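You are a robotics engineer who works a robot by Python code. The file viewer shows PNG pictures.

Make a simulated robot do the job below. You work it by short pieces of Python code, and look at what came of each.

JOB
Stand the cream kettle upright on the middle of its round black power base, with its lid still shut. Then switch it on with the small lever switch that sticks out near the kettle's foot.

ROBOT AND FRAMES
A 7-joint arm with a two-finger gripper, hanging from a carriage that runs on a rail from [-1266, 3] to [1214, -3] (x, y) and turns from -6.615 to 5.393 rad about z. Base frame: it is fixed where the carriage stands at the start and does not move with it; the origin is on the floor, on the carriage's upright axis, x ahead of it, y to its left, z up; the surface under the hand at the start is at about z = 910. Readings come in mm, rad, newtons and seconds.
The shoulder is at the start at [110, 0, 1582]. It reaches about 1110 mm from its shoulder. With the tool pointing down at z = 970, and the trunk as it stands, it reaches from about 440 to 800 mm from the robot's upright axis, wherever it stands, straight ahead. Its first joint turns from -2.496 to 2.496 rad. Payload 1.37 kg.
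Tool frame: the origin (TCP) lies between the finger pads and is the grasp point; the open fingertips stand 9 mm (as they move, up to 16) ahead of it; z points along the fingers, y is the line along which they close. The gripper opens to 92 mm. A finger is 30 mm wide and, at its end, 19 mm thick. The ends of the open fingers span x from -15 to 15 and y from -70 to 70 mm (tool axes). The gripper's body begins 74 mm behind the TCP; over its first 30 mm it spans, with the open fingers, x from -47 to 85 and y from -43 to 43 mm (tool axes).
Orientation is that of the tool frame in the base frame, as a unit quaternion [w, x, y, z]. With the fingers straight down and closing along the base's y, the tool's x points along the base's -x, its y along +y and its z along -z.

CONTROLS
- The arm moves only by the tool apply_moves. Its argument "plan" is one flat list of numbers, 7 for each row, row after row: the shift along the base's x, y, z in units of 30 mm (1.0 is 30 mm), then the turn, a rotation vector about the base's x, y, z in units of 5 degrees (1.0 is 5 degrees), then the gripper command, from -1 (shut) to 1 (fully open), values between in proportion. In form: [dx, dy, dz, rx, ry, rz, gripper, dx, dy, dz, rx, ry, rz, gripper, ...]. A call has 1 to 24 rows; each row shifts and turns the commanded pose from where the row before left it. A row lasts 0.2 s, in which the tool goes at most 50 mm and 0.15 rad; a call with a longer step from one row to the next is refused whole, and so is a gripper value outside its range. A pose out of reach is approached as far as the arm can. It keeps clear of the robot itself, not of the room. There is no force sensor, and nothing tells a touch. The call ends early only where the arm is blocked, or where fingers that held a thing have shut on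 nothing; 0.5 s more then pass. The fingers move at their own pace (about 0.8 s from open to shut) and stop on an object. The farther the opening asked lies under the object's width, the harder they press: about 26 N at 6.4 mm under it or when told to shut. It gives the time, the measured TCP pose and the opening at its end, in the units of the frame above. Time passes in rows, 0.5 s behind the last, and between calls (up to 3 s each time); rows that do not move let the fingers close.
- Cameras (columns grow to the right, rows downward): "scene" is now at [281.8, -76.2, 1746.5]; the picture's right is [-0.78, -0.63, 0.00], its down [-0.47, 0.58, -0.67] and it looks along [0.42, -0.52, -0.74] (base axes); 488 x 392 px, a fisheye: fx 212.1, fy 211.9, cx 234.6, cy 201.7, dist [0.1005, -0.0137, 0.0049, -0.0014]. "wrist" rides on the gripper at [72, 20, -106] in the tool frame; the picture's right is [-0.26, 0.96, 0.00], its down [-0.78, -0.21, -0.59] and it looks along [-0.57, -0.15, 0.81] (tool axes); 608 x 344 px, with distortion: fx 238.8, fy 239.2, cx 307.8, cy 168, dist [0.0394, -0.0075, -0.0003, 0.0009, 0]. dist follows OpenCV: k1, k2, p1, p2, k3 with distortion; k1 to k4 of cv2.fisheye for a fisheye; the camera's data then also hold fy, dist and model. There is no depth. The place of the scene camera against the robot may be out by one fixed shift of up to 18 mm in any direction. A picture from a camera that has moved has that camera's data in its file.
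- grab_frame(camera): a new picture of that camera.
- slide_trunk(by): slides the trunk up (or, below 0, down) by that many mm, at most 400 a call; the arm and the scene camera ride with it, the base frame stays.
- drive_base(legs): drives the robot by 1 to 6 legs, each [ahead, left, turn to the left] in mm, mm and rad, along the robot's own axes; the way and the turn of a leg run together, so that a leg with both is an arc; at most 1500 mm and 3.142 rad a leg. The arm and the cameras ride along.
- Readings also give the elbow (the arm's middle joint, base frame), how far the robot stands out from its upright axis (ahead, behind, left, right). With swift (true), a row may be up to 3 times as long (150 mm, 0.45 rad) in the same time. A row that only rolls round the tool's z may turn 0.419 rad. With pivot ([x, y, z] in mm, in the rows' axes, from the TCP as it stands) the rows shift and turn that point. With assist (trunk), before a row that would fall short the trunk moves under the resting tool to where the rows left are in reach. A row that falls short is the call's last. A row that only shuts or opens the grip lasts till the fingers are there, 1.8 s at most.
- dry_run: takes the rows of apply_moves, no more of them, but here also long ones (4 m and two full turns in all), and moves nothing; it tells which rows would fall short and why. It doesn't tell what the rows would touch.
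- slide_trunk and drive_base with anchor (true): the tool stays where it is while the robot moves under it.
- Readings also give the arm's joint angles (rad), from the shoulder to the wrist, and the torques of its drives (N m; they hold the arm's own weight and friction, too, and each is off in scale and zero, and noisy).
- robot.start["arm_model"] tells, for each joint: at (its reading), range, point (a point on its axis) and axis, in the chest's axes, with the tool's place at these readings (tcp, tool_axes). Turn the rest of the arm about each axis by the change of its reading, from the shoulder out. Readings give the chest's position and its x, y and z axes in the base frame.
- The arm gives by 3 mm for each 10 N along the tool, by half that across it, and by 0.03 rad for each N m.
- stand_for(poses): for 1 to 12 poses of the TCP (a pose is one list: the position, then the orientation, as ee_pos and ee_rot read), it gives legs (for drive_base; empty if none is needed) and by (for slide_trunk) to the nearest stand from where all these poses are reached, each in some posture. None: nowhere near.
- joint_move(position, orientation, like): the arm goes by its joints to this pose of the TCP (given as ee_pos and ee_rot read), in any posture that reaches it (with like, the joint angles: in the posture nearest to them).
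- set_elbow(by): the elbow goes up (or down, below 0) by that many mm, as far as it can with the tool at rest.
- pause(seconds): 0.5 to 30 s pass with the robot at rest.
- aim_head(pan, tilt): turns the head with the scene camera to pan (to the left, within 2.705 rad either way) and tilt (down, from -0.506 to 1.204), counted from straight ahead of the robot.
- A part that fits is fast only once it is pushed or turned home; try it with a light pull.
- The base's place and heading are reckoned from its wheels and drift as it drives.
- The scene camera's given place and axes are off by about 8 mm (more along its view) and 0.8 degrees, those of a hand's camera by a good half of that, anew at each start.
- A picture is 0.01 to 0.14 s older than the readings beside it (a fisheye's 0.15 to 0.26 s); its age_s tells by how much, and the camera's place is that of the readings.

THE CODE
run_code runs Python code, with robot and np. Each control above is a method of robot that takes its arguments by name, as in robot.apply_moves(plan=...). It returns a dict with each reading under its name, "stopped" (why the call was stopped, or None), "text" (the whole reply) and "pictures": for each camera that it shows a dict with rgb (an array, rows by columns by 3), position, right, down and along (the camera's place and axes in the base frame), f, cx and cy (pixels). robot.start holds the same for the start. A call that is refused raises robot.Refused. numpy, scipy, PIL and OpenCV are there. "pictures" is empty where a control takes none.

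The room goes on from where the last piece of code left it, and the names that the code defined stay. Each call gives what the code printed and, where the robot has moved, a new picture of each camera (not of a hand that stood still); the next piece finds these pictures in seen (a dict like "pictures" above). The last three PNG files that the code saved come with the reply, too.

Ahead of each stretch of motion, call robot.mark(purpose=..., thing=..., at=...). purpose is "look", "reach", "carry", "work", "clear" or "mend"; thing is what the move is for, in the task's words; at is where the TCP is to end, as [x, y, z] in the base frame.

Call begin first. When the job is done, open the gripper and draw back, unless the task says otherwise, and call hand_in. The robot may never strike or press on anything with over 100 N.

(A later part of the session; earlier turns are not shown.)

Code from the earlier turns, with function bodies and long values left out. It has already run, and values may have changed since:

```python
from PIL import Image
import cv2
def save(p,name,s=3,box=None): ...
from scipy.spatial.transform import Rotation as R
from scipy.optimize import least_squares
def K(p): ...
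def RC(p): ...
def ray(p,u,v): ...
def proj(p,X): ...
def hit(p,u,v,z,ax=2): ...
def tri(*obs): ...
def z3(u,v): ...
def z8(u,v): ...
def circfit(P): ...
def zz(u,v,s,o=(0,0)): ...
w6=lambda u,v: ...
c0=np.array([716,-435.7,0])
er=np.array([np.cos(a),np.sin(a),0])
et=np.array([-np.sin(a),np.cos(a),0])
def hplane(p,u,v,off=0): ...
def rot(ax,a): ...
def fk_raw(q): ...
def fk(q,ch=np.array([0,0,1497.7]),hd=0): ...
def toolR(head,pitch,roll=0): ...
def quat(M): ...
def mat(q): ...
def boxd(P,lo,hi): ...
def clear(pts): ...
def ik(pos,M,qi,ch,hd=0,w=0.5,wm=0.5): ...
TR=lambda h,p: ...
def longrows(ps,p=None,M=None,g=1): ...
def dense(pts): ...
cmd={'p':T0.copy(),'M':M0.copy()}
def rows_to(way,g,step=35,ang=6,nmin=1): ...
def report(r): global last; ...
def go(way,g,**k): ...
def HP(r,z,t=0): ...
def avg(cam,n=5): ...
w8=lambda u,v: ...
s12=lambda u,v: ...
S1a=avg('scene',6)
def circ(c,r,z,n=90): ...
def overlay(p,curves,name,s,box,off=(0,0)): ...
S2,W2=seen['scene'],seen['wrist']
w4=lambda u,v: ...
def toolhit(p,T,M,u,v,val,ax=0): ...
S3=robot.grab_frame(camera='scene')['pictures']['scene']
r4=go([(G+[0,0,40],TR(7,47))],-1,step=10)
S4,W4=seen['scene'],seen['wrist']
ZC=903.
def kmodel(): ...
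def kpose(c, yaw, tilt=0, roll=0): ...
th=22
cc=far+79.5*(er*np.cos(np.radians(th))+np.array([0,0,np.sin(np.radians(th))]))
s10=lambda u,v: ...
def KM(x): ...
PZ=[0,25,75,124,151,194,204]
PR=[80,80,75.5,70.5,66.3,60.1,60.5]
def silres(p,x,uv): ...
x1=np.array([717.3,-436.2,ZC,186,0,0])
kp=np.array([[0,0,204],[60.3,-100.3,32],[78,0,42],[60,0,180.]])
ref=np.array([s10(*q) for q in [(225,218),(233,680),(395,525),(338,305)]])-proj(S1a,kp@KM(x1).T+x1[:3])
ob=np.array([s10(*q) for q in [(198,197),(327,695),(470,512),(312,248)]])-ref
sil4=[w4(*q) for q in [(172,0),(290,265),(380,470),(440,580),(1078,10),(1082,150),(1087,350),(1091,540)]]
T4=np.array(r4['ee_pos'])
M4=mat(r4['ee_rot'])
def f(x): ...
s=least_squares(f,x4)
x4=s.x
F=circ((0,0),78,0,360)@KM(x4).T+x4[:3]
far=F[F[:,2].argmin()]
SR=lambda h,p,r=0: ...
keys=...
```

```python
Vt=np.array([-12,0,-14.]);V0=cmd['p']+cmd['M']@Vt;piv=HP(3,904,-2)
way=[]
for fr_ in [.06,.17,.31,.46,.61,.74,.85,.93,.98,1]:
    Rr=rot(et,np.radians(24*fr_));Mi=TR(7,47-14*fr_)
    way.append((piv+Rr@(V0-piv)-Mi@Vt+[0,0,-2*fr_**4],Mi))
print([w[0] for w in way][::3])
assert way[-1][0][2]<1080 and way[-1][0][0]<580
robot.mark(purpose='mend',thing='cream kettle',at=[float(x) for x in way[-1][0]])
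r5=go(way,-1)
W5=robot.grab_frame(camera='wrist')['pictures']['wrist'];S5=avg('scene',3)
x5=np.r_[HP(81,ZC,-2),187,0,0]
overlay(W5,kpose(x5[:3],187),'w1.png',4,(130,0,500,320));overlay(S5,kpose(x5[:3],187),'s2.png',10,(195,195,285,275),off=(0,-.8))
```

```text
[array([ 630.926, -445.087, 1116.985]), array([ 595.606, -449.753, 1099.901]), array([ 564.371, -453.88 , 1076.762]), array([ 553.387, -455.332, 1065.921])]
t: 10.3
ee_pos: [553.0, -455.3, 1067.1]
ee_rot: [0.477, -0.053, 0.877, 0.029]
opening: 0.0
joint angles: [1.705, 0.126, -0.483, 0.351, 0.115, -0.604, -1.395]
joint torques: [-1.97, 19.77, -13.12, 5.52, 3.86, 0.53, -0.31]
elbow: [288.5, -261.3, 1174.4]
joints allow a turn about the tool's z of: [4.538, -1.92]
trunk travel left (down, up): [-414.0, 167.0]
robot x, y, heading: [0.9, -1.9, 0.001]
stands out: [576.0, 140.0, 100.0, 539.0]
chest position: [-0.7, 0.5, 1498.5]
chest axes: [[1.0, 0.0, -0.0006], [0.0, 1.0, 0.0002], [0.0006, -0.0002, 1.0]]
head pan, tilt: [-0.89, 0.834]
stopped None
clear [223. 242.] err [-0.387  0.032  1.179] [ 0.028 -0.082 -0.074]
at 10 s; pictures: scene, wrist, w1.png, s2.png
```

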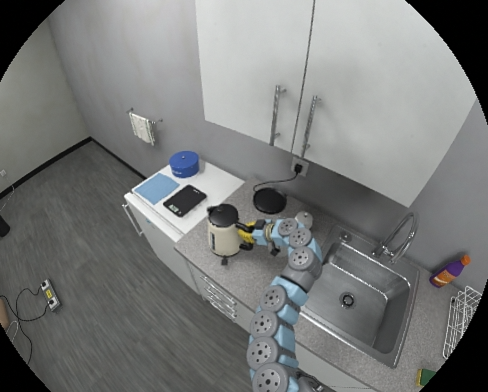

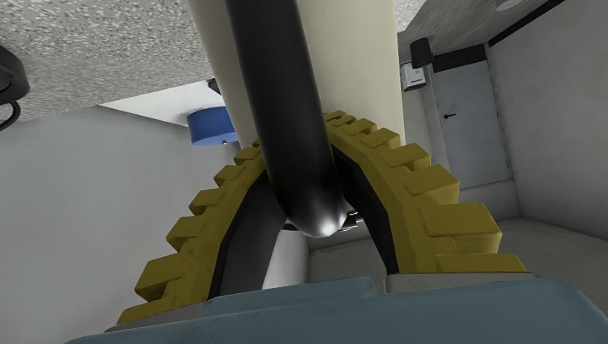

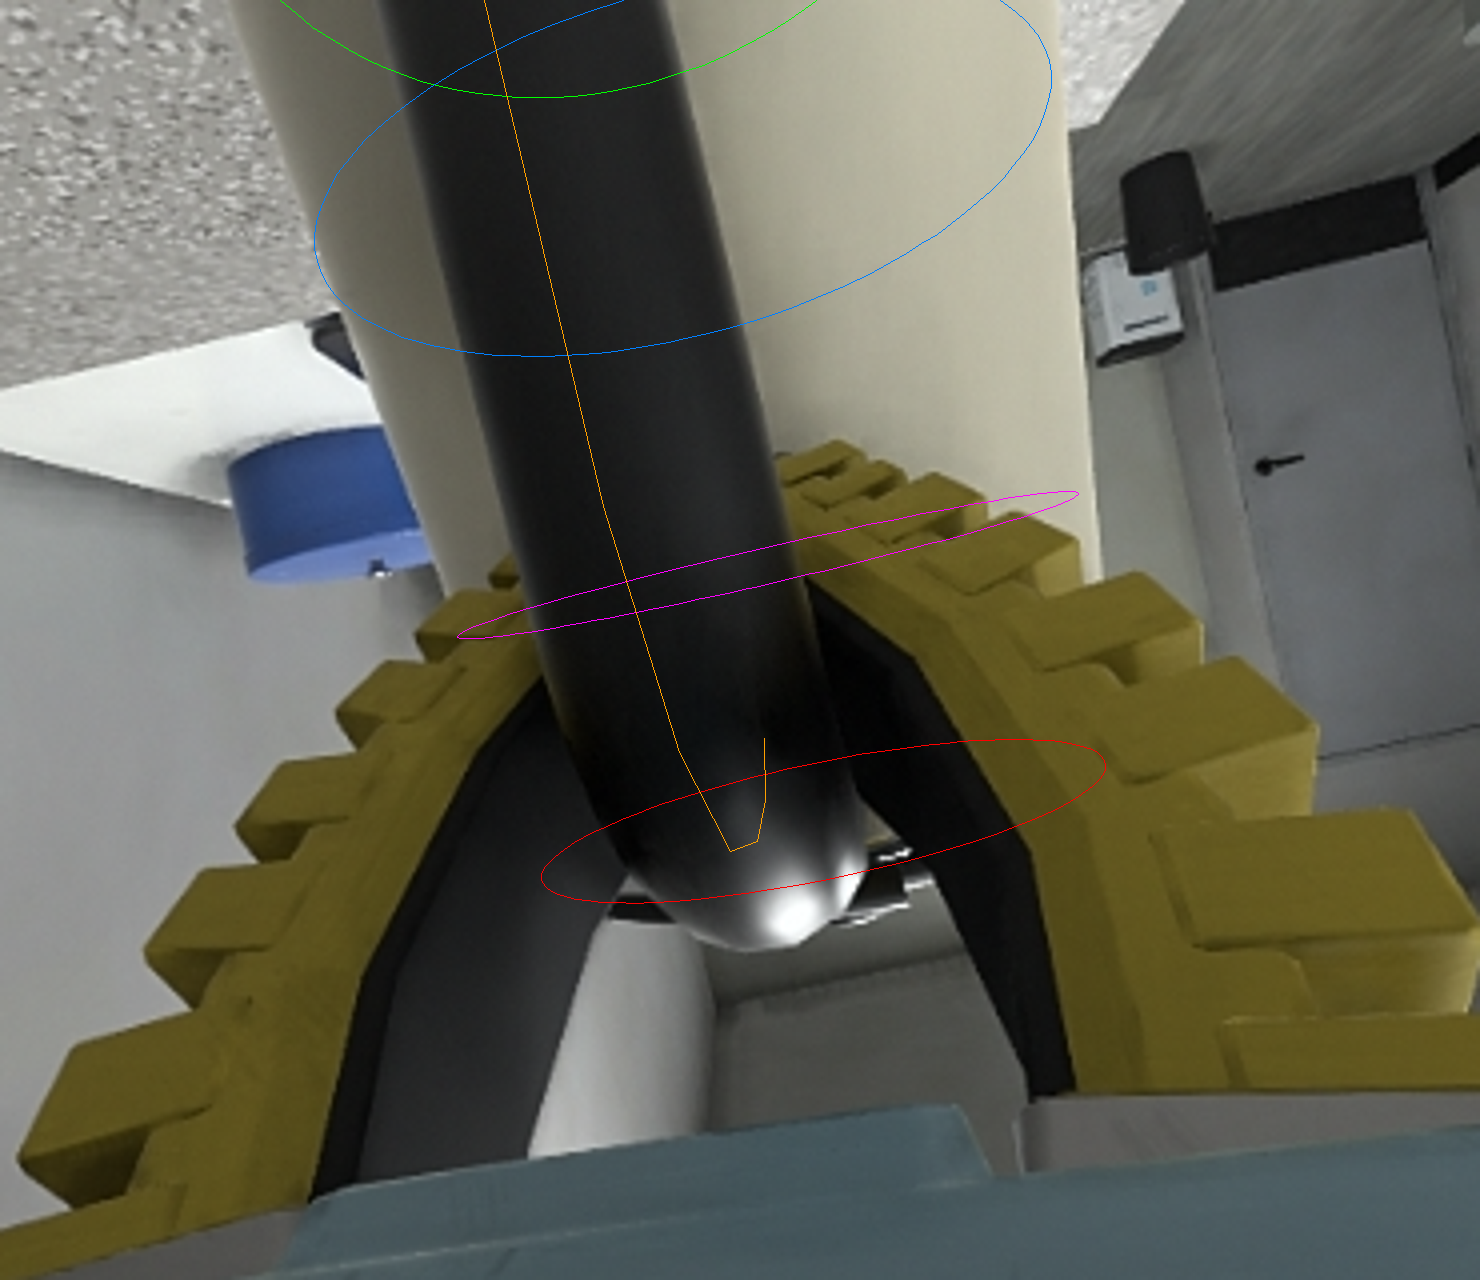

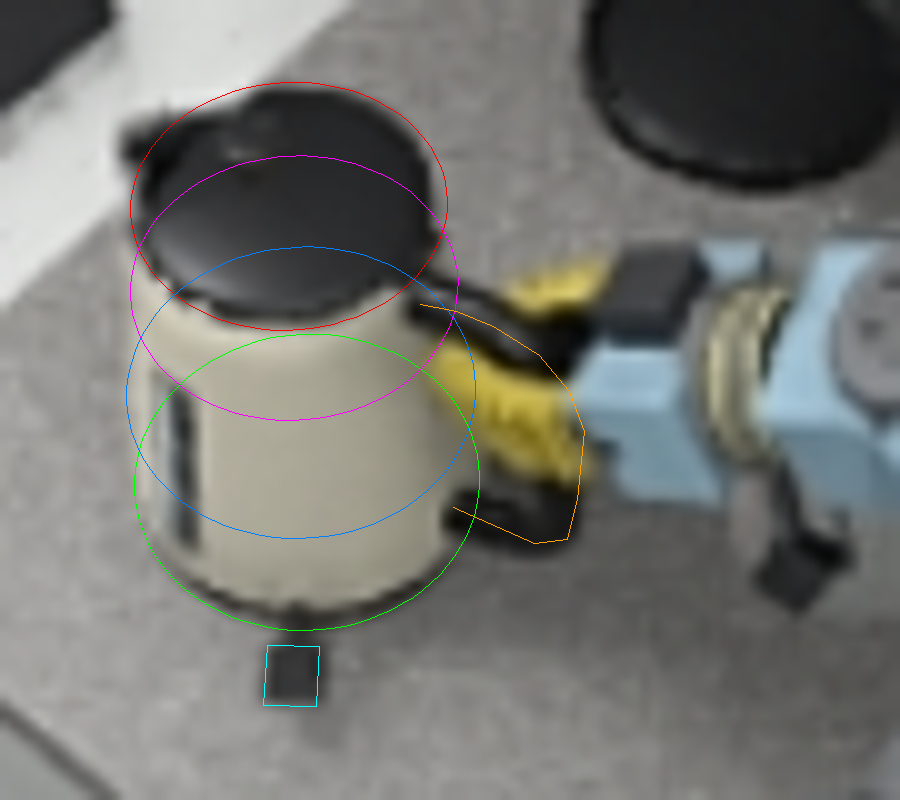

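```python
c0=np.array([634.5,-444,0])
def fingerpts(op):
    b=np.interp(op,[0,16.5,52,92],[17.5,14.5,8.4,0]);P=[];y,z=22.8,-74.7
    for l,k,th in [(17.6,1,33),(25.7,2,27),(46,3,22)]:
        a_=np.radians(24-k*b)
        for s_ in np.linspace(0,l,6):
            for w in np.linspace(0,th-(3*s_/l),3):
                for x in (-15,0,15):
                    yy=y+s_*np.sin(a_)+w*np.cos(a_);zz_=z+s_*np.cos(a_)-w*np.sin(a_)
                    P+=[[x,yy,zz_],[x,-yy,zz_]]
        y+=l*np.sin(a_);z+=l*np.cos(a_)
    for x in np.linspace(-47,90,12):
        for y in np.linspace(-45,45,7):
            for z in (-74,-100,-130): P.append([x,y,z])
    return np.array(P)
HC=kmodel()[4];HC=np.vstack([np.linspace(a,b,12) for a,b in zip(HC[:-1],HC[1:])])
def kdist(P,x):
    X=(P-x[:3])@KM(x)
    dr=np.hypot(X[:,0],X[:,1])-np.interp(X[:,2],PZ,PR);dz=X[:,2]-215
    body=np.where(dz>0,np.hypot(np.maximum(dr,0),dz),dr)
    h=np.linalg.norm(X[:,None]-HC[None],axis=2).min()-11
    hi=np.linalg.norm(np.c_[X[:,0]-65.5,np.maximum(abs(X[:,1])-15,0),X[:,2]-205],axis=1).min()-4
    return np.array([body.min(),h,hi])
def chk(way,op,x,n=4):
    p,M=cmd['p'],cmd['M']
    for pp,MM in way:
        rv=R.from_matrix(MM@M.T).as_rotvec();o=[]
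        for t in np.linspace(0,1,n+1)[1:]:
            P=fingerpts(op)@(R.from_rotvec(rv*t).as_matrix()@M).T+p+(pp-p)*t;o.append(np.r_[kdist(P,x),P[:,2].min()-ZC])
        print(np.round(pp),np.min(o,0).round(1));p,M=pp,MM
def slerp(A,B,t): return R.from_rotvec(R.from_matrix(B@A.T).as_rotvec()*t).as_matrix()@A
x5=np.r_[c0[:2],ZC,187,0,0];MS=SR(-83,5);A_=cmd['M']
way=[(HP(110,1083,0),A_),(HP(140,1101,0),slerp(A_,MS,.04)),(HP(157,1110,-18),slerp(A_,MS,.22)),(HP(150,1108,-48),slerp(A_,MS,.47)),(HP(122,1100,-65),slerp(A_,MS,.75)),(HP(92,1094,-58),MS)]
chk(way,55,x5)
q=np.array(last['joint angles']);ch=np.array([0,0,1497.7])
for p,M in way:
    q,e=ik(p,M,q,ch,w=.5,wm=.3);print(q,round(e,1),np.round(clear(dense(fk(q,ch)[0]))))
print(robot.dry_run(plan=longrows(way,cmd['p'],cmd['M'],.2))['text'])
ch=np.array([0,0,1497.7-160])
for n,p,M in keys[2:]:
    q,e=ik(np.array(p),M,q,ch,w=.5,wm=.3);print(' ',n,q,round(e,1),np.round(clear(dense(fk(q,ch)[0]))))
print(len(rows_to(way,.2,step=25,ang=7.5)[0]))
```

```text
[ 525. -458. 1083.] [ 12.6  18.7  29.5 132. ]
[ 496. -462. 1101.] [ 41.6  19.1  35.3 149.6]
[ 476. -447. 1110.] [ 66.9  25.   56.4 167.3]
[ 480. -416. 1108.] [ 78.3  34.8  70.3 157.5]
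[ 505. -395. 1100.] [ 56.9  38.1  50.3 142.8]
[ 536. -399. 1094.] [ 23.2  40.5  29.  139. ]
[ 1.677  0.124 -0.452  0.39   0.174 -0.648 -1.366] 0.0 [212. 256.]
[ 1.721  0.101 -0.557  0.427 -0.1   -0.681 -1.51 ] 0.0 [197. 278.]
[ 1.322  0.076 -0.462  0.562 -0.181 -0.665 -1.566] 0.0 [222. 290.]
[ 0.861  0.024 -0.357  0.625 -0.389 -0.517 -1.506] 0.0 [290. 290.]
[ 0.539  0.005 -0.253  0.558 -0.944 -0.34  -1.031] 0.0 [365. 249.]
[ 0.359  0.052 -0.086  0.427 -1.5   -0.373 -0.369] 0.0 [415. 199.]
every row is in reach
  pre [ 0.324  0.105 -0.148  0.523 -1.407 -0.406 -0.946] 0.0 [412. 206.]
  pick [ 0.472  0.126 -0.137  0.488 -1.301 -0.379 -0.921] 0.0 [381. 196.]
  lift [ 0.468  0.149 -0.156  0.504 -1.293 -0.393 -1.054] 0.0 [345. 213.]
  over [ 1.086  0.372 -0.05   0.177 -0.728 -0.152 -0.91 ] 0.0 [243. 199.]
  place [ 1.043  0.367 -0.018  0.16  -0.815 -0.13  -0.782] 0.0 [272. 190.]
  press [ 1.323  0.355 -0.206  0.196 -0.223 -0.394 -1.544] 0.0 [255. 157.]
19
at 10 s; pictures: scene, wrist
```

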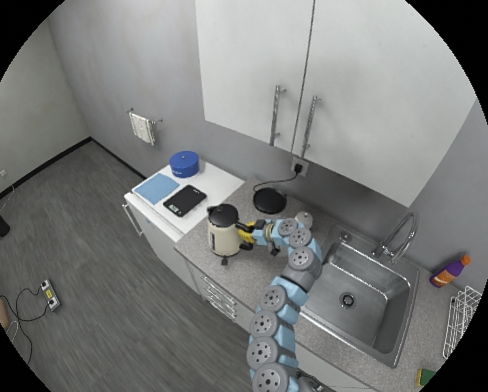

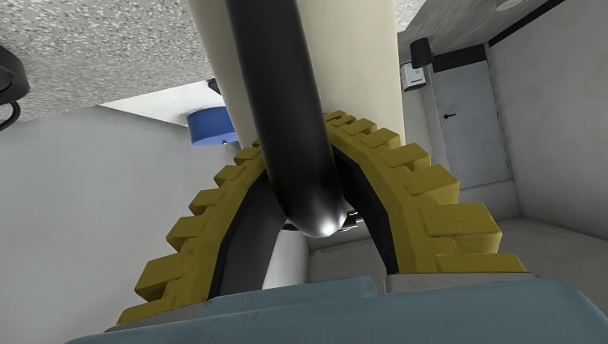

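```python
robot.mark(purpose='mend',thing='cream kettle (handle)',at=[float(x) for x in way[-1][0]])
out,p,M=rows_to(way,0.15,step=25,ang=8)
out=[[0,0,0,0,0,0,0.15]]+out
r6=robot.apply_moves(plan=[float(x) for row in out for x in row]);cmd.update(p=p,M=M);report(r6)
W6=avg('wrist',2);S6=avg('scene',3)
overlay(W6,kpose(x5[:3],187),'w1.png',3,(0,0,608,344))
```

```text
t: 16.0
ee_pos: [537.3, -398.1, 1093.0]
ee_rot: [0.04, -0.047, 0.736, -0.675]
opening: 53.3
joint angles: [0.379, 0.052, -0.106, 0.424, -1.536, -0.365, -0.372]
joint torques: [-1.5, 14.7, 1.86, 4.24, -2.16, -0.02, -0.43]
elbow: [318.6, -30.9, 1060.8]
joints allow a turn about the tool's z of: [3.316, -2.618]
trunk travel left (down, up): [-414.0, 167.0]
robot x, y, heading: [0.9, -1.9, 0.001]
stands out: [576.0, 140.0, 100.0, 419.0]
chest position: [-0.3, 0.4, 1498.0]
chest axes: [[1.0, 0.0, -0.0001], [0.0, 1.0, 0.0], [0.0001, 0.0, 1.0]]
head pan, tilt: [-0.89, 0.834]
stopped None
clear [417. 198.] err [ 1.583  0.405 -1.   ] [-0.065  0.256  0.068]
at 16 s; pictures: scene, wrist, w1.png
```

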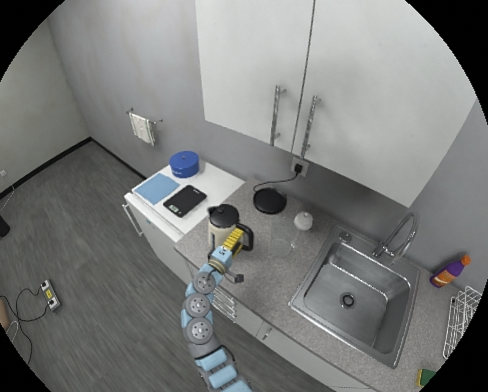

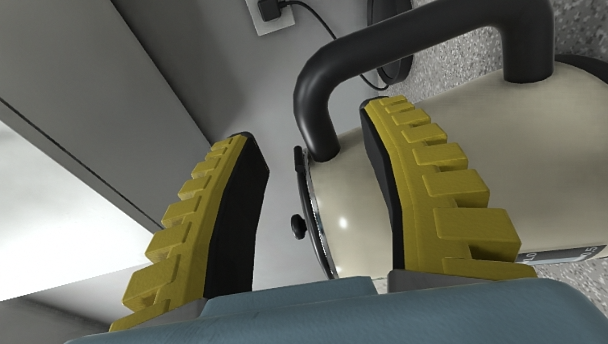

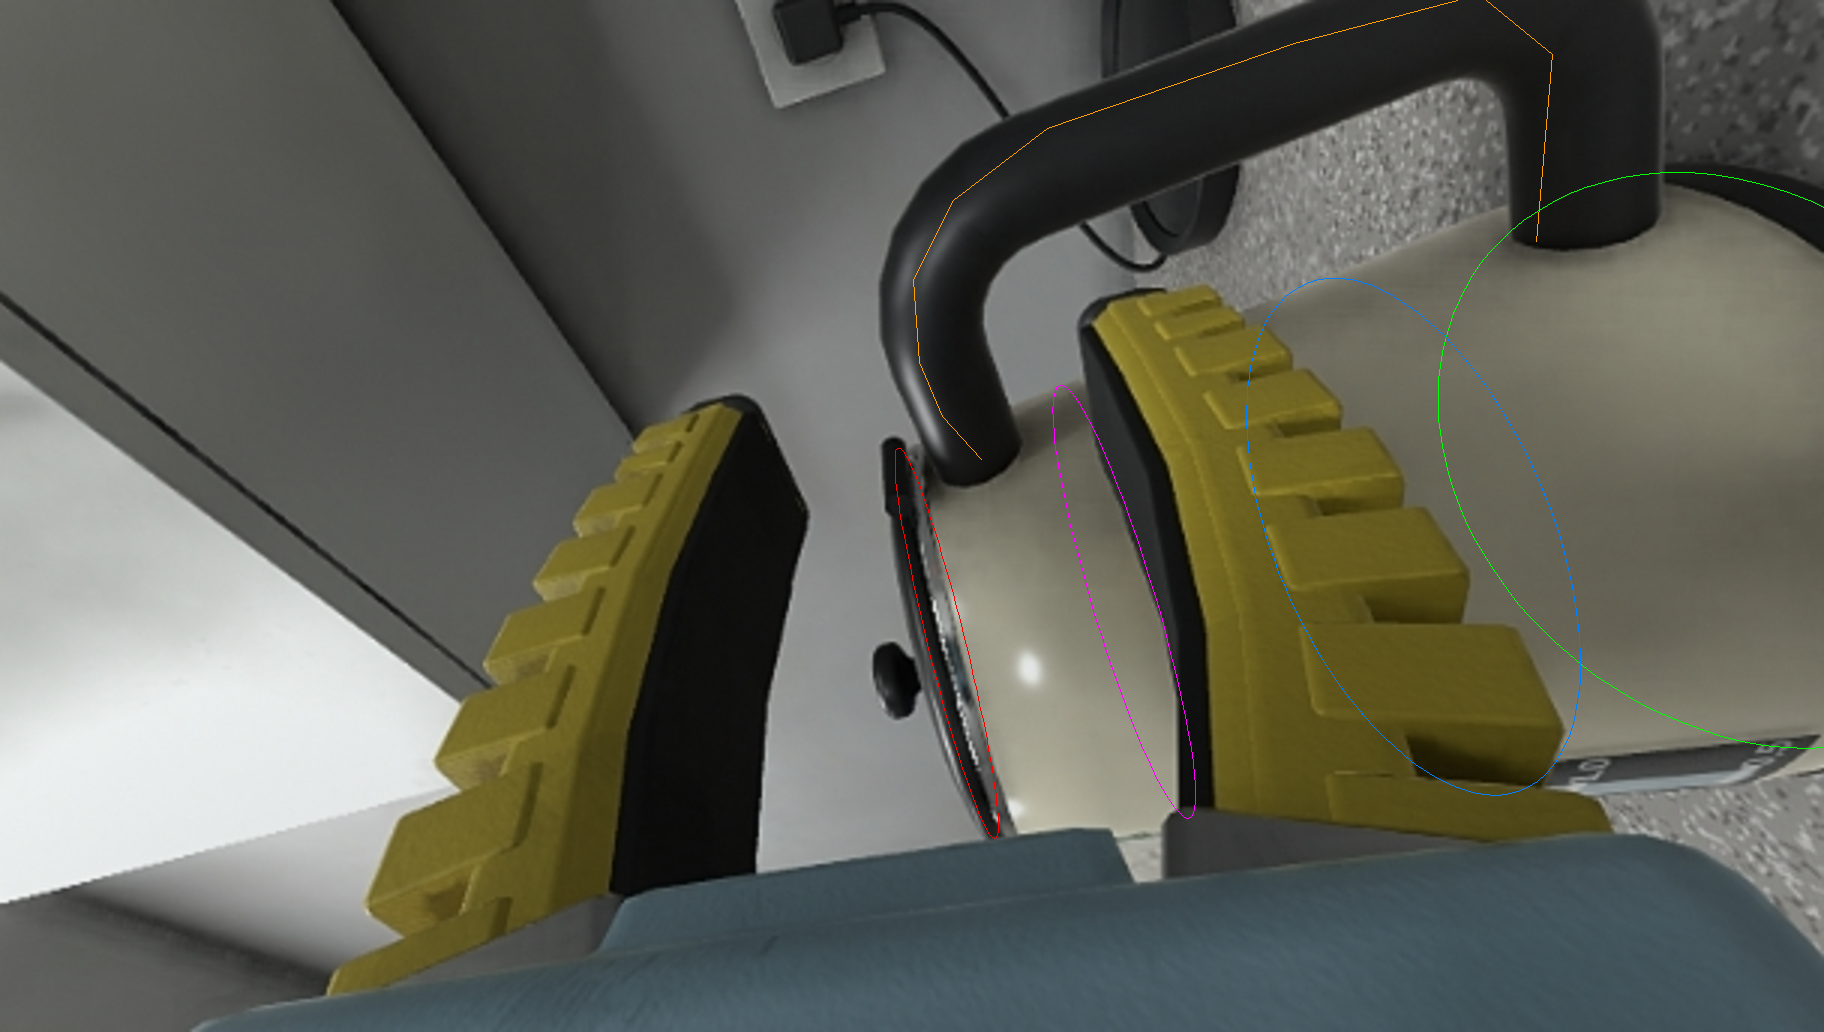

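```python
sil6=[z3(*q) for q in [(1015,403),(1080,381),(1250,308),(1400,249),(1505,207),(1125,838)]]
sil5=[w4(*q) for q in [(232,0),(342,310),(410,490),(447,590),(1060,10),(1077,220),(1090,420),(1101,570)]]
hL,hR=np.array([65.3,14.6,205]),np.array([65.3,-14.6,205])
print('hinge model',hL@KM(x1).T+x1[:3],hR@KM(x1).T+x1[:3])
knob=np.array([-13.5,0,226.])
def f(v):
    x=np.r_[v,0,0];Mk=KM(x)
    return np.r_[silres(W6,x,sil6)-.6,(silres(W5,x,sil5)-.6)*.5,(proj(W6,np.array([hL,hR,knob])@Mk.T+x[:3])-[z3(893,448),z3(900,500),z3(895,680)]).ravel()*.7]
s=least_squares(f,x5[:4]);x6=np.r_[s.x,0,0];print(x6,s.fun)
def rectify(p,x,name,rr=(40,160),zr=(10,230),sc=5,t=0):
    r_,z_=np.meshgrid(np.arange(rr[0]*sc,rr[1]*sc)/sc,np.arange(zr[1]*sc,zr[0]*sc,-1)/sc)
    X=np.c_[r_.ravel(),np.full(r_.size,t),z_.ravel()]@KM(x).T+x[:3]
    c=(X-p['position'])@RC(p);n=c[:,:2]/c[:,2:];r2=(n**2).sum(1);k1,k2,p1,p2,_=p['dist']
    u=n[:,0]*(1+k1*r2+k2*r2**2)+2*p1*n[:,0]*n[:,1]+p2*(r2+2*n[:,0]**2);v=n[:,1]*(1+k1*r2+k2*r2**2)+p1*(r2+2*n[:,1]**2)+2*p2*n[:,0]*n[:,1]
    im=cv2.remap(p['rgb'],(u*p['f']+p['cx']).reshape(r_.shape).astype(np.float32),(v*p['fy']+p['cy']).reshape(r_.shape).astype(np.float32),cv2.INTER_CUBIC)
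    for r in range(rr[0],rr[1],10): cv2.line(im,((r-rr[0])*sc,0),((r-rr[0])*sc,5000),(255,0,0),1);cv2.putText(im,str(r),((r-rr[0])*sc+2,12),0,.4,(255,255,0))
    for z in range(zr[0],zr[1],10): cv2.line(im,(0,(zr[1]-z)*sc),(5000,(zr[1]-z)*sc),(255,0,0),1);cv2.putText(im,str(z),(0,(zr[1]-z)*sc-2),0,.4,(0,0,255))
    Image.fromarray(im).save(name)
rectify(W6,x6,'a.png')
save(S6,'s2.png',9,(195,180,325,295))
```

```text
hinge model [ 653.884 -457.546 1108.   ] [ 650.832 -428.506 1108.   ]
[ 634.203 -441.546  901.433  186.84     0.       0.   ] [ 1.236 -0.638 -0.051  0.232  0.777  1.605  0.428  0.2   -0.186  0.154
 -0.471 -0.502 -0.427  0.001 -0.467 -1.04  -0.831  0.496  1.007 -0.159]
at 16 s; pictures: a.png, s2.png
```

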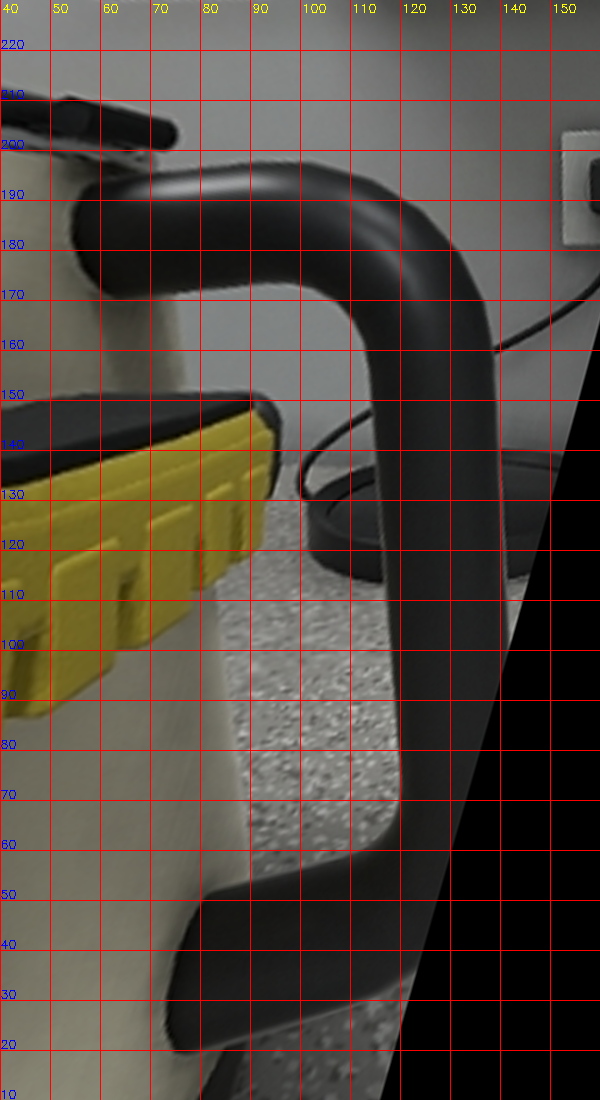

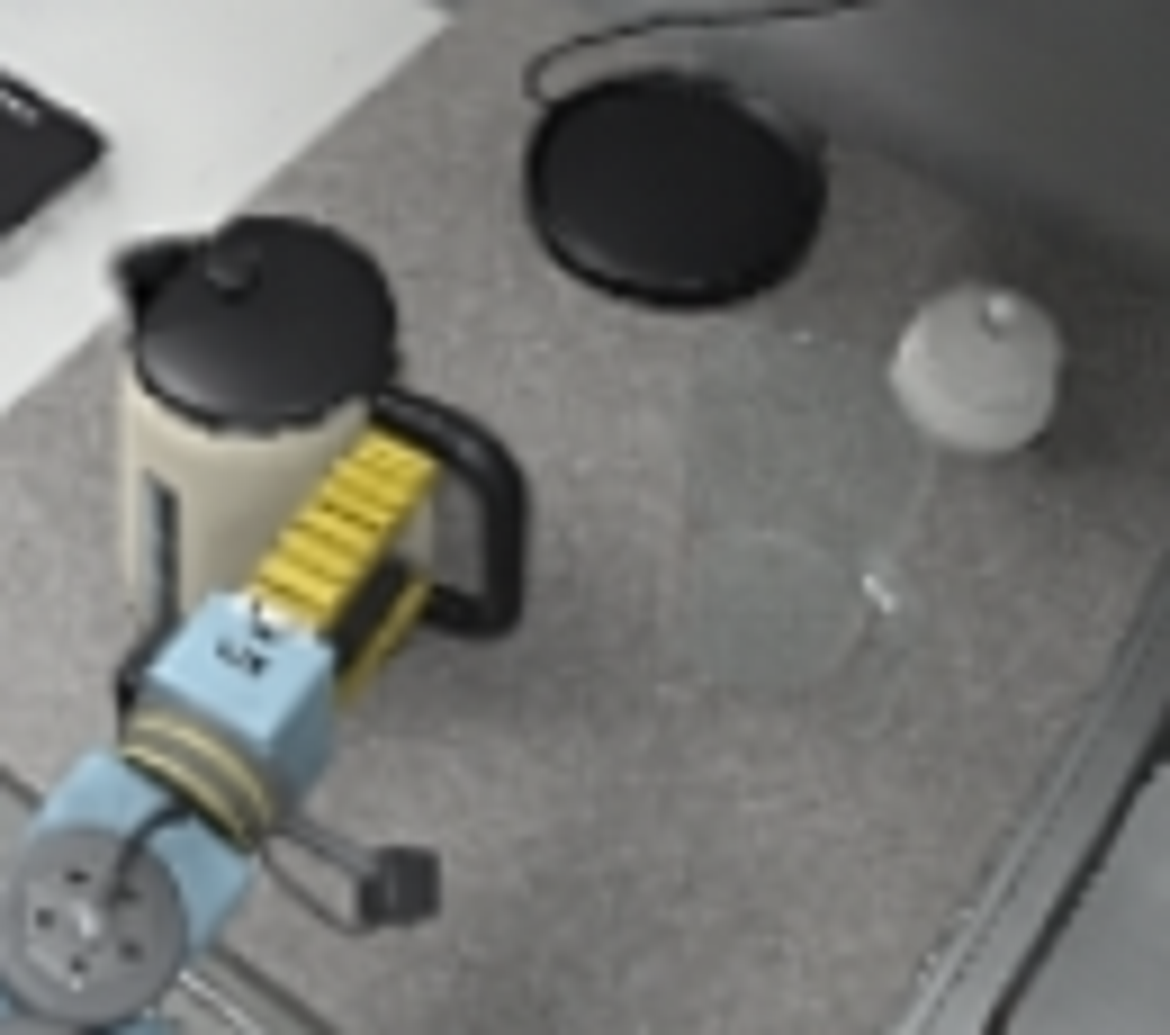

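```python
def avgf(cam,n):
    fr=[robot.grab_frame(camera=cam)['pictures'][cam] for i in range(n)]
    a=dict(fr[-1]);a['fl']=np.mean([f['rgb'] for f in fr],0);a['rgb']=a['fl'].round().astype(np.uint8);return a
S6=avgf('scene',20)
def enh(p,lo,hi):
    a=dict(p);a['rgb']=np.clip((p.get('fl',p['rgb']).astype(float)-lo)*255/(hi-lo),0,255).astype(np.uint8);return a
save(enh(S6,80,160),'a.png',14,(255,200,325,275))
fl=S6['fl'];g=(fl[...,1]+fl[...,2])/2-fl[...,0];g=g[200:275,255:325];print(np.percentile(g,[2,50,98]))
lo,hi=np.percentile(g,[2,98]);Image.fromarray(np.clip((g-lo)*255/(hi-lo),0,255).astype(np.uint8)).resize((980,1050),Image.BICUBIC).save('b.png')
```

```text
[-3.125 -1.5    2.275]
at 16 s; pictures: a.png, b.png
```

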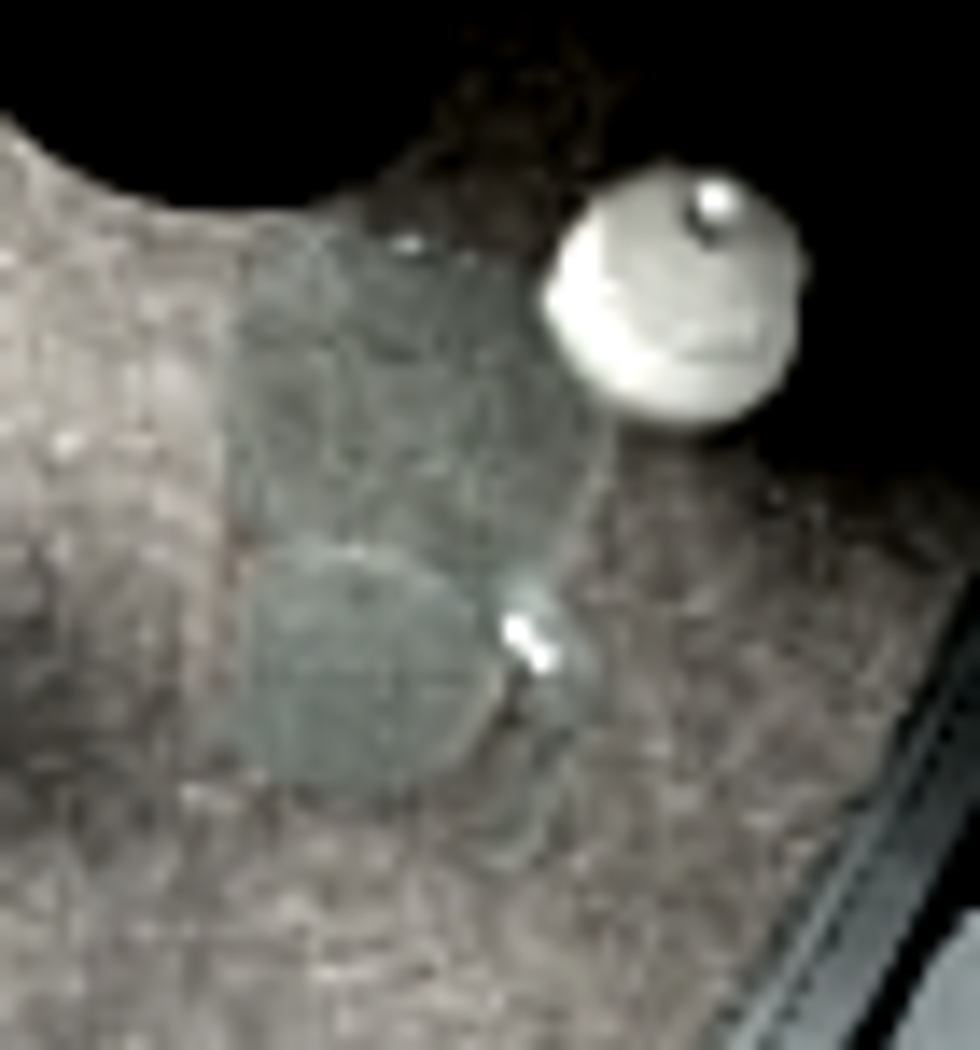

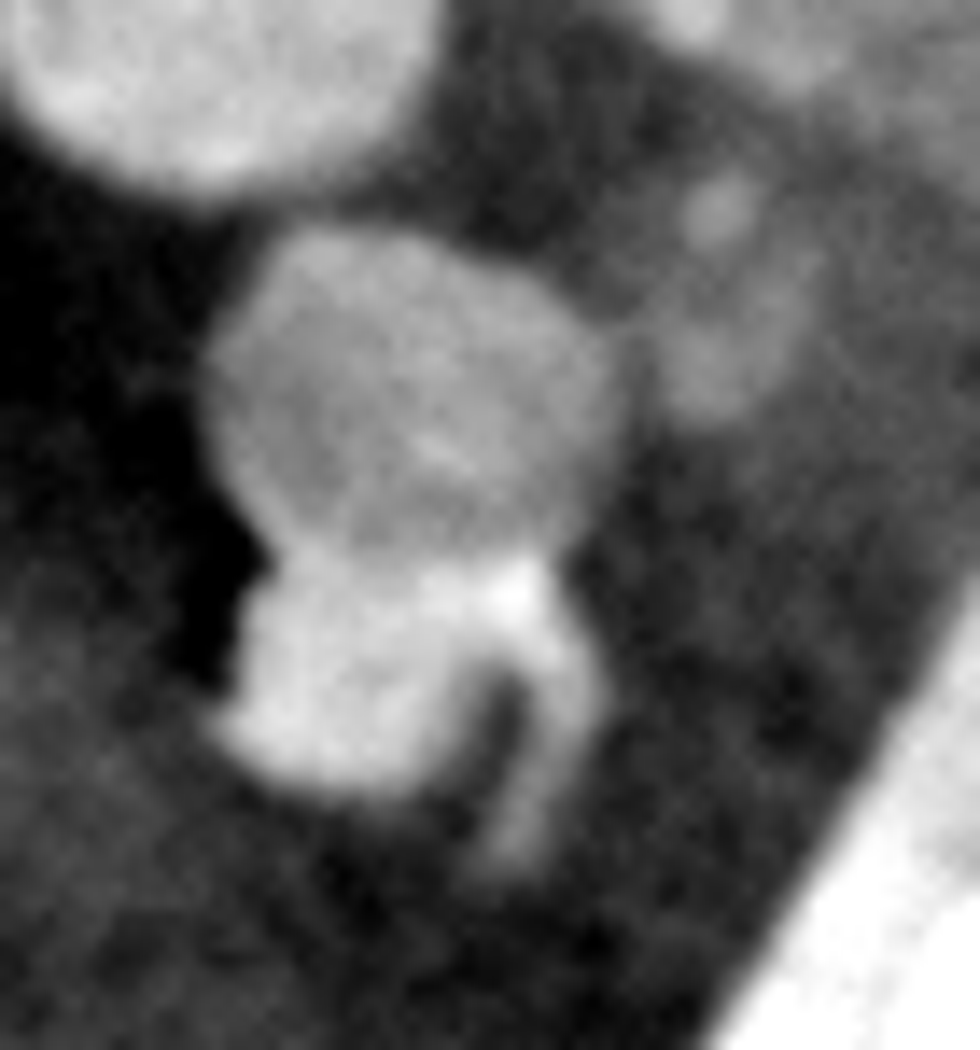

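```python
s14=lambda u,v: np.array(zz(u,v,14,(255,200)))+[0,.6]
jf=circfit([hit(S6,*s14(*q),ZC) for q in [(232,700),(270,775),(350,797),(440,770),(500,690),(480,600),(420,560),(340,548),(260,580)]]);print('foot',jf)
for z in (1020,1040,1060,1080): print(z,circfit([hit(S6,*s14(*q),z) for q in [(200,390),(225,490),(275,550),(420,575),(560,545),(620,420),(600,325),(520,265)]]),hit(S6,*s14(310,228),z),hit(S6,*s14(585,690),z-10))
print('sugar',hit(S6,*s14(672,310),945),hit(S6,*s14(712,200),1000))
ims=[]
for p in (S1a,S2,S3,S4,S5,S6):
    fl=cv2.GaussianBlur(p.get('fl',p['rgb']).astype(float),(0,0),.8);g=((fl[...,1]+fl[...,2])/2-fl[...,0])[200:275,255:325]
    a=cv2.resize(np.clip((g+4)*255/8,0,255).astype(np.uint8),None,fx=4,fy=4,interpolation=cv2.INTER_CUBIC)
    b=cv2.resize(enh(p,60,190)['rgb'][200:275,255:325],None,fx=4,fy=4,interpolation=cv2.INTER_CUBIC)
    ims.append(np.vstack([np.dstack([a]*3),b]))
Image.fromarray(np.hstack(ims)).save('a.png')
```

```text
foot (array([ 422.014, -580.873]), np.float64(47.302569193146944), np.float64(2.420967455793975))
1020 (array([ 440.709, -600.07 ]), np.float64(66.52482633585726), np.float64(2.7207845500559755)) [ 498.377 -636.678 1020.   ] [ 348.562 -550.341 1010.   ]
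1040 (array([ 436.334, -585.646]), np.float64(64.69319565480761), np.float64(2.6458730811666995)) [ 492.414 -621.247 1040.   ] [ 346.749 -537.464 1030.   ]
1060 (array([ 431.958, -571.223]), np.float64(62.861564973753346), np.float64(2.5709616122774794)) [ 486.451 -605.815 1060.   ] [ 344.936 -524.586 1050.   ]
1080 (array([ 427.583, -556.799]), np.float64(61.02993429269978), np.float64(2.496050143388276)) [ 480.488 -590.383 1080.   ] [ 343.123 -511.709 1070.   ]
sugar [ 402.153 -742.834  945.   ] [ 404.057 -746.728 1000.   ]
at 16 s; pictures: a.png
```

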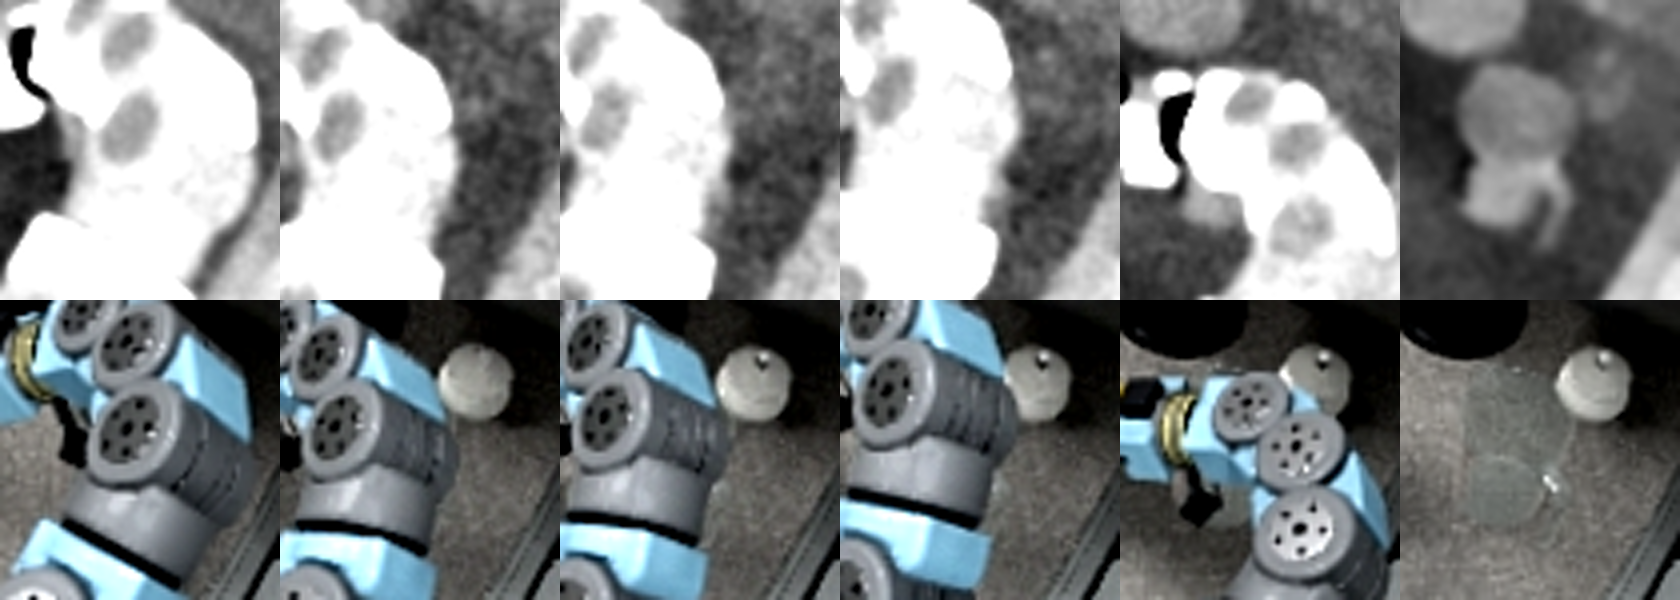

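```python
BC=np.array([612.,-801.])
OBS=[((429,-580),66,1058),((478,-608),16,1058),((360,-540),25,1050),((403,-745),52,1005)]
def obsd(P):
    return np.min([np.hypot(np.maximum(np.linalg.norm(P[:,:2]-c,axis=1)-r,0),np.maximum(P[:,2]-z,0)) for c,r,z in OBS],0)
def armobs(pts):
    D=dense(pts)[:-1];return (obsd(D)-np.interp(np.arange(len(D)),[0,40,44,52,56],[70,66,58,55,42])).min()
def grasp_pose(c,zf,yaw,p=6,r=84):
    a=np.radians(yaw);return np.array([c[0]+r*np.cos(a),c[1]+r*np.sin(a),zf+185]),SR(yaw-270,p)
for bx,yaw,ph in ((130,180,-85),(250,170,-100),(350,165,-105),(450,155,-115)):
    ch=np.array([bx,0,1497.7]);q=np.array(last['joint angles']);print('bx',bx,'yaw',yaw)
    la=np.radians(yaw-59);pad=np.r_[BC+117*np.array([np.cos(la),np.sin(la)]),955]
    ks=[('pick',*grasp_pose(x6,902,187)),('mid',*grasp_pose((690,-600),950,(187+yaw)/2)),('over',*grasp_pose(BC,950,yaw)),('place',*grasp_pose(BC,918,yaw)),('press',pad,SR(ph,45))]
    for n,p,M in ks:
        q,e=ik(p,M,q,ch,w=.5,wm=.3);pts=fk(q,ch)[0]
        print(' ',n,q,round(e,1),np.round(clear(dense(pts))),'arm-jug',round(armobs(pts)),'hand-jug',round(obsd(fingerpts(20)@M.T+p).min()))
```

```text
bx 130 yaw 180
  pick [ 0.593 -0.024 -0.064  0.5   -1.264 -0.303 -0.551] 0.0 [385. 193.] arm-jug 194 hand-jug 90
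  mid [ 0.767  0.13  -0.023  0.382 -1.142 -0.287 -0.571] 0.0 [271. 203.] arm-jug 130 hand-jug 50
  over [ 0.997  0.277  0.046  0.185 -1.292 -0.172 -0.191] 0.0 [240. 241.] arm-jug 50 hand-jug 51
  place [ 0.974  0.287  0.058  0.143 -1.523 -0.165  0.088] 0.0 [269. 209.] arm-jug 20 hand-jug 26
  press [ 1.266  0.248 -0.158  0.21  -0.611 -0.302 -1.019] 0.0 [269. 153.] arm-jug 4 hand-jug 0
bx 250 yaw 170
  pick [ 0.81  -0.113  0.035  0.57  -0.963 -0.275 -0.634] 0.0 [385. 193.] arm-jug 194 hand-jug 90
  mid [ 0.854  0.059  0.042  0.463 -0.946 -0.311 -0.68 ] 0.0 [274. 190.] arm-jug 142 hand-jug 59
  over [ 1.043  0.218  0.09   0.264 -1.054 -0.22  -0.386] 0.0 [242. 225.] arm-jug 67 hand-jug 46
  place [ 1.02   0.221  0.1    0.232 -1.188 -0.207 -0.202] 0.0 [273. 209.] arm-jug 43 hand-jug 14
  press [ 1.154  0.203 -0.038  0.284 -0.541 -0.371 -0.875] 0.0 [274. 153.] arm-jug 52 hand-jug 0
bx 350 yaw 165
  pick [ 1.206 -0.162  0.217  0.601 -0.62  -0.228 -0.607] 0.0 [385. 193.] arm-jug 194 hand-jug 90
  mid [ 0.977  0.007  0.164  0.512 -0.707 -0.329 -0.662] 0.0 [275. 188.] arm-jug 149 hand-jug 64
  over [ 1.08   0.183  0.168  0.302 -0.858 -0.234 -0.455] 0.0 [243. 214.] arm-jug 79 hand-jug 46
  place [ 1.065  0.185  0.166  0.272 -0.986 -0.215 -0.299] 0.0 [274. 204.] arm-jug 57 hand-jug 14
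  press [ 1.154  0.168  0.063  0.329 -0.363 -0.397 -0.892] 0.0 [276. 153.] arm-jug 71 hand-jug 13
bx 450 yaw 155
  pick [ 1.698 -0.163  0.486  0.6   -0.391 -0.145 -0.351] 0.0 [385. 193.] arm-jug 194 hand-jug 90
  mid [ 1.116 -0.034  0.349  0.54  -0.5   -0.361 -0.459] 0.0 [278. 210.] arm-jug 162 hand-jug 77
  over [ 1.033  0.164  0.277  0.304 -0.764 -0.279 -0.349] 0.0 [243. 218.] arm-jug 100 hand-jug 46
  place [ 1.023  0.165  0.262  0.276 -0.879 -0.259 -0.225] 0.0 [274. 206.] arm-jug 82 hand-jug 19
  press [ 1.113  0.156  0.173  0.334 -0.251 -0.422 -0.74 ] 0.0 [274. 153.] arm-jug 109 hand-jug 37
at 16 s; pictures: none, as the robot has not moved
```

```python
q=np.array(last['joint angles'])
for bx in (80,160,240,300,350,400):
    ch=np.array([bx,0,1497.7]);q,e=ik(cmd['p'],cmd['M'],q,ch,w=.5,wm=.3);pts=fk(q,ch)[0]
    print(bx,q,round(e,1),np.round(clear(dense(pts))),pts.min(0).round(),pts.max(0).round())
print(robot.stand_for(poses=[list(p)+quat(M) for n,p,M in ks])['text'])
```

```text
80 [ 0.425 -0.019 -0.107  0.496 -1.459 -0.338 -0.472] 0.0 [415. 199.] [ 182. -399. 1050.] [ 536.   26. 1583.]
160 [ 0.503 -0.087 -0.096  0.553 -1.35  -0.309 -0.544] 0.0 [415. 199.] [ 218. -399. 1046.] [ 536.   51. 1583.]
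240 [ 0.666 -0.153 -0.06   0.597 -1.183 -0.269 -0.601] 0.0 [415. 199.] [ 262. -399. 1049.] [ 536.   84. 1583.]
300 [ 0.909 -0.194  0.005  0.619 -0.965 -0.226 -0.666] 0.0 [415. 199.] [ 316. -399. 1055.] [ 536.  119. 1583.]
350 [ 1.246 -0.217  0.124  0.63  -0.667 -0.183 -0.74 ] 0.0 [415. 199.] [ 370. -399. 1064.] [ 536.  149. 1583.]
400 [ 1.675 -0.219  0.313  0.635 -0.335 -0.131 -0.759] 0.0 [415. 199.] [ 417. -399. 1082.] [ 536.  164. 1583.]
legs: [[152.5, -0.4, 0.0]]
by: -200.0
at 16 s; pictures: scene, wrist
```

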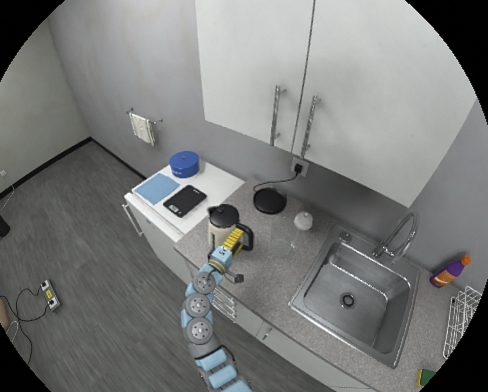

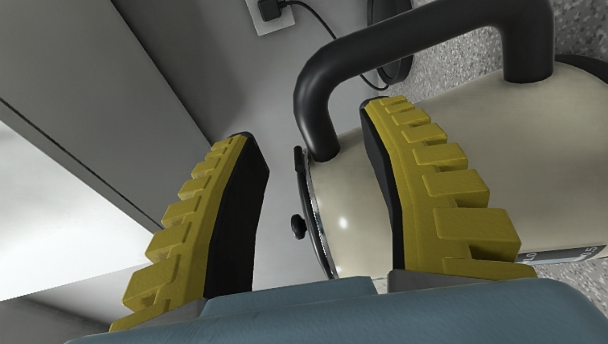

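```python
robot.mark(purpose='reach',thing='cream kettle (handle)',at=[float(x) for x in grasp_pose(x6,x6[2],x6[3])[0]])
r7=robot.drive_base(legs=[[300,0,0]],anchor=True);report(r7)
W7=avgf('wrist',3);S7=avgf('scene',12)
overlay(W7,kpose(x6[:3],x6[3]),'w1.png',3,(0,0,608,344))
save(enh(S7,20,210),'a.png',8,(235,180,385,310))
fl=S7['fl'];g=((fl[...,1]+fl[...,2])/2-fl[...,0])[180:310,235:385]
Image.fromarray(np.clip((g+4)*255/8,0,255).astype(np.uint8)).resize((1200,1040),Image.BICUBIC).save('b.png')
```

```text
t: 22.6
ee_pos: [537.6, -397.3, 1094.3]
ee_rot: [0.04, -0.047, 0.736, -0.675]
opening: 53.3
joint angles: [0.901, -0.194, -0.037, 0.62, -0.976, -0.209, -0.724]
joint torques: [-0.85, 5.12, 2.78, 4.87, -1.05, 0.25, -0.34]
elbow: [394.9, 39.8, 1058.3]
trunk travel left (down, up): [-415.0, 166.0]
robot x, y, heading: [299.0, -3.1, -0.001]
stands out: [352.0, 140.0, 210.0, 418.0]
chest position: [300.9, -0.8, 1497.4]
chest axes: [[1.0, 0.0, -0.0001], [0.0, 1.0, 0.0], [0.0001, 0.0, 1.0]]
head pan, tilt: [-0.89, 0.834]
stopped None
clear [415. 200.] err [1.883 1.205 0.3  ] [-0.065  0.256  0.068]
at 23 s; pictures: scene, wrist, w1.png, a.png, b.png
```

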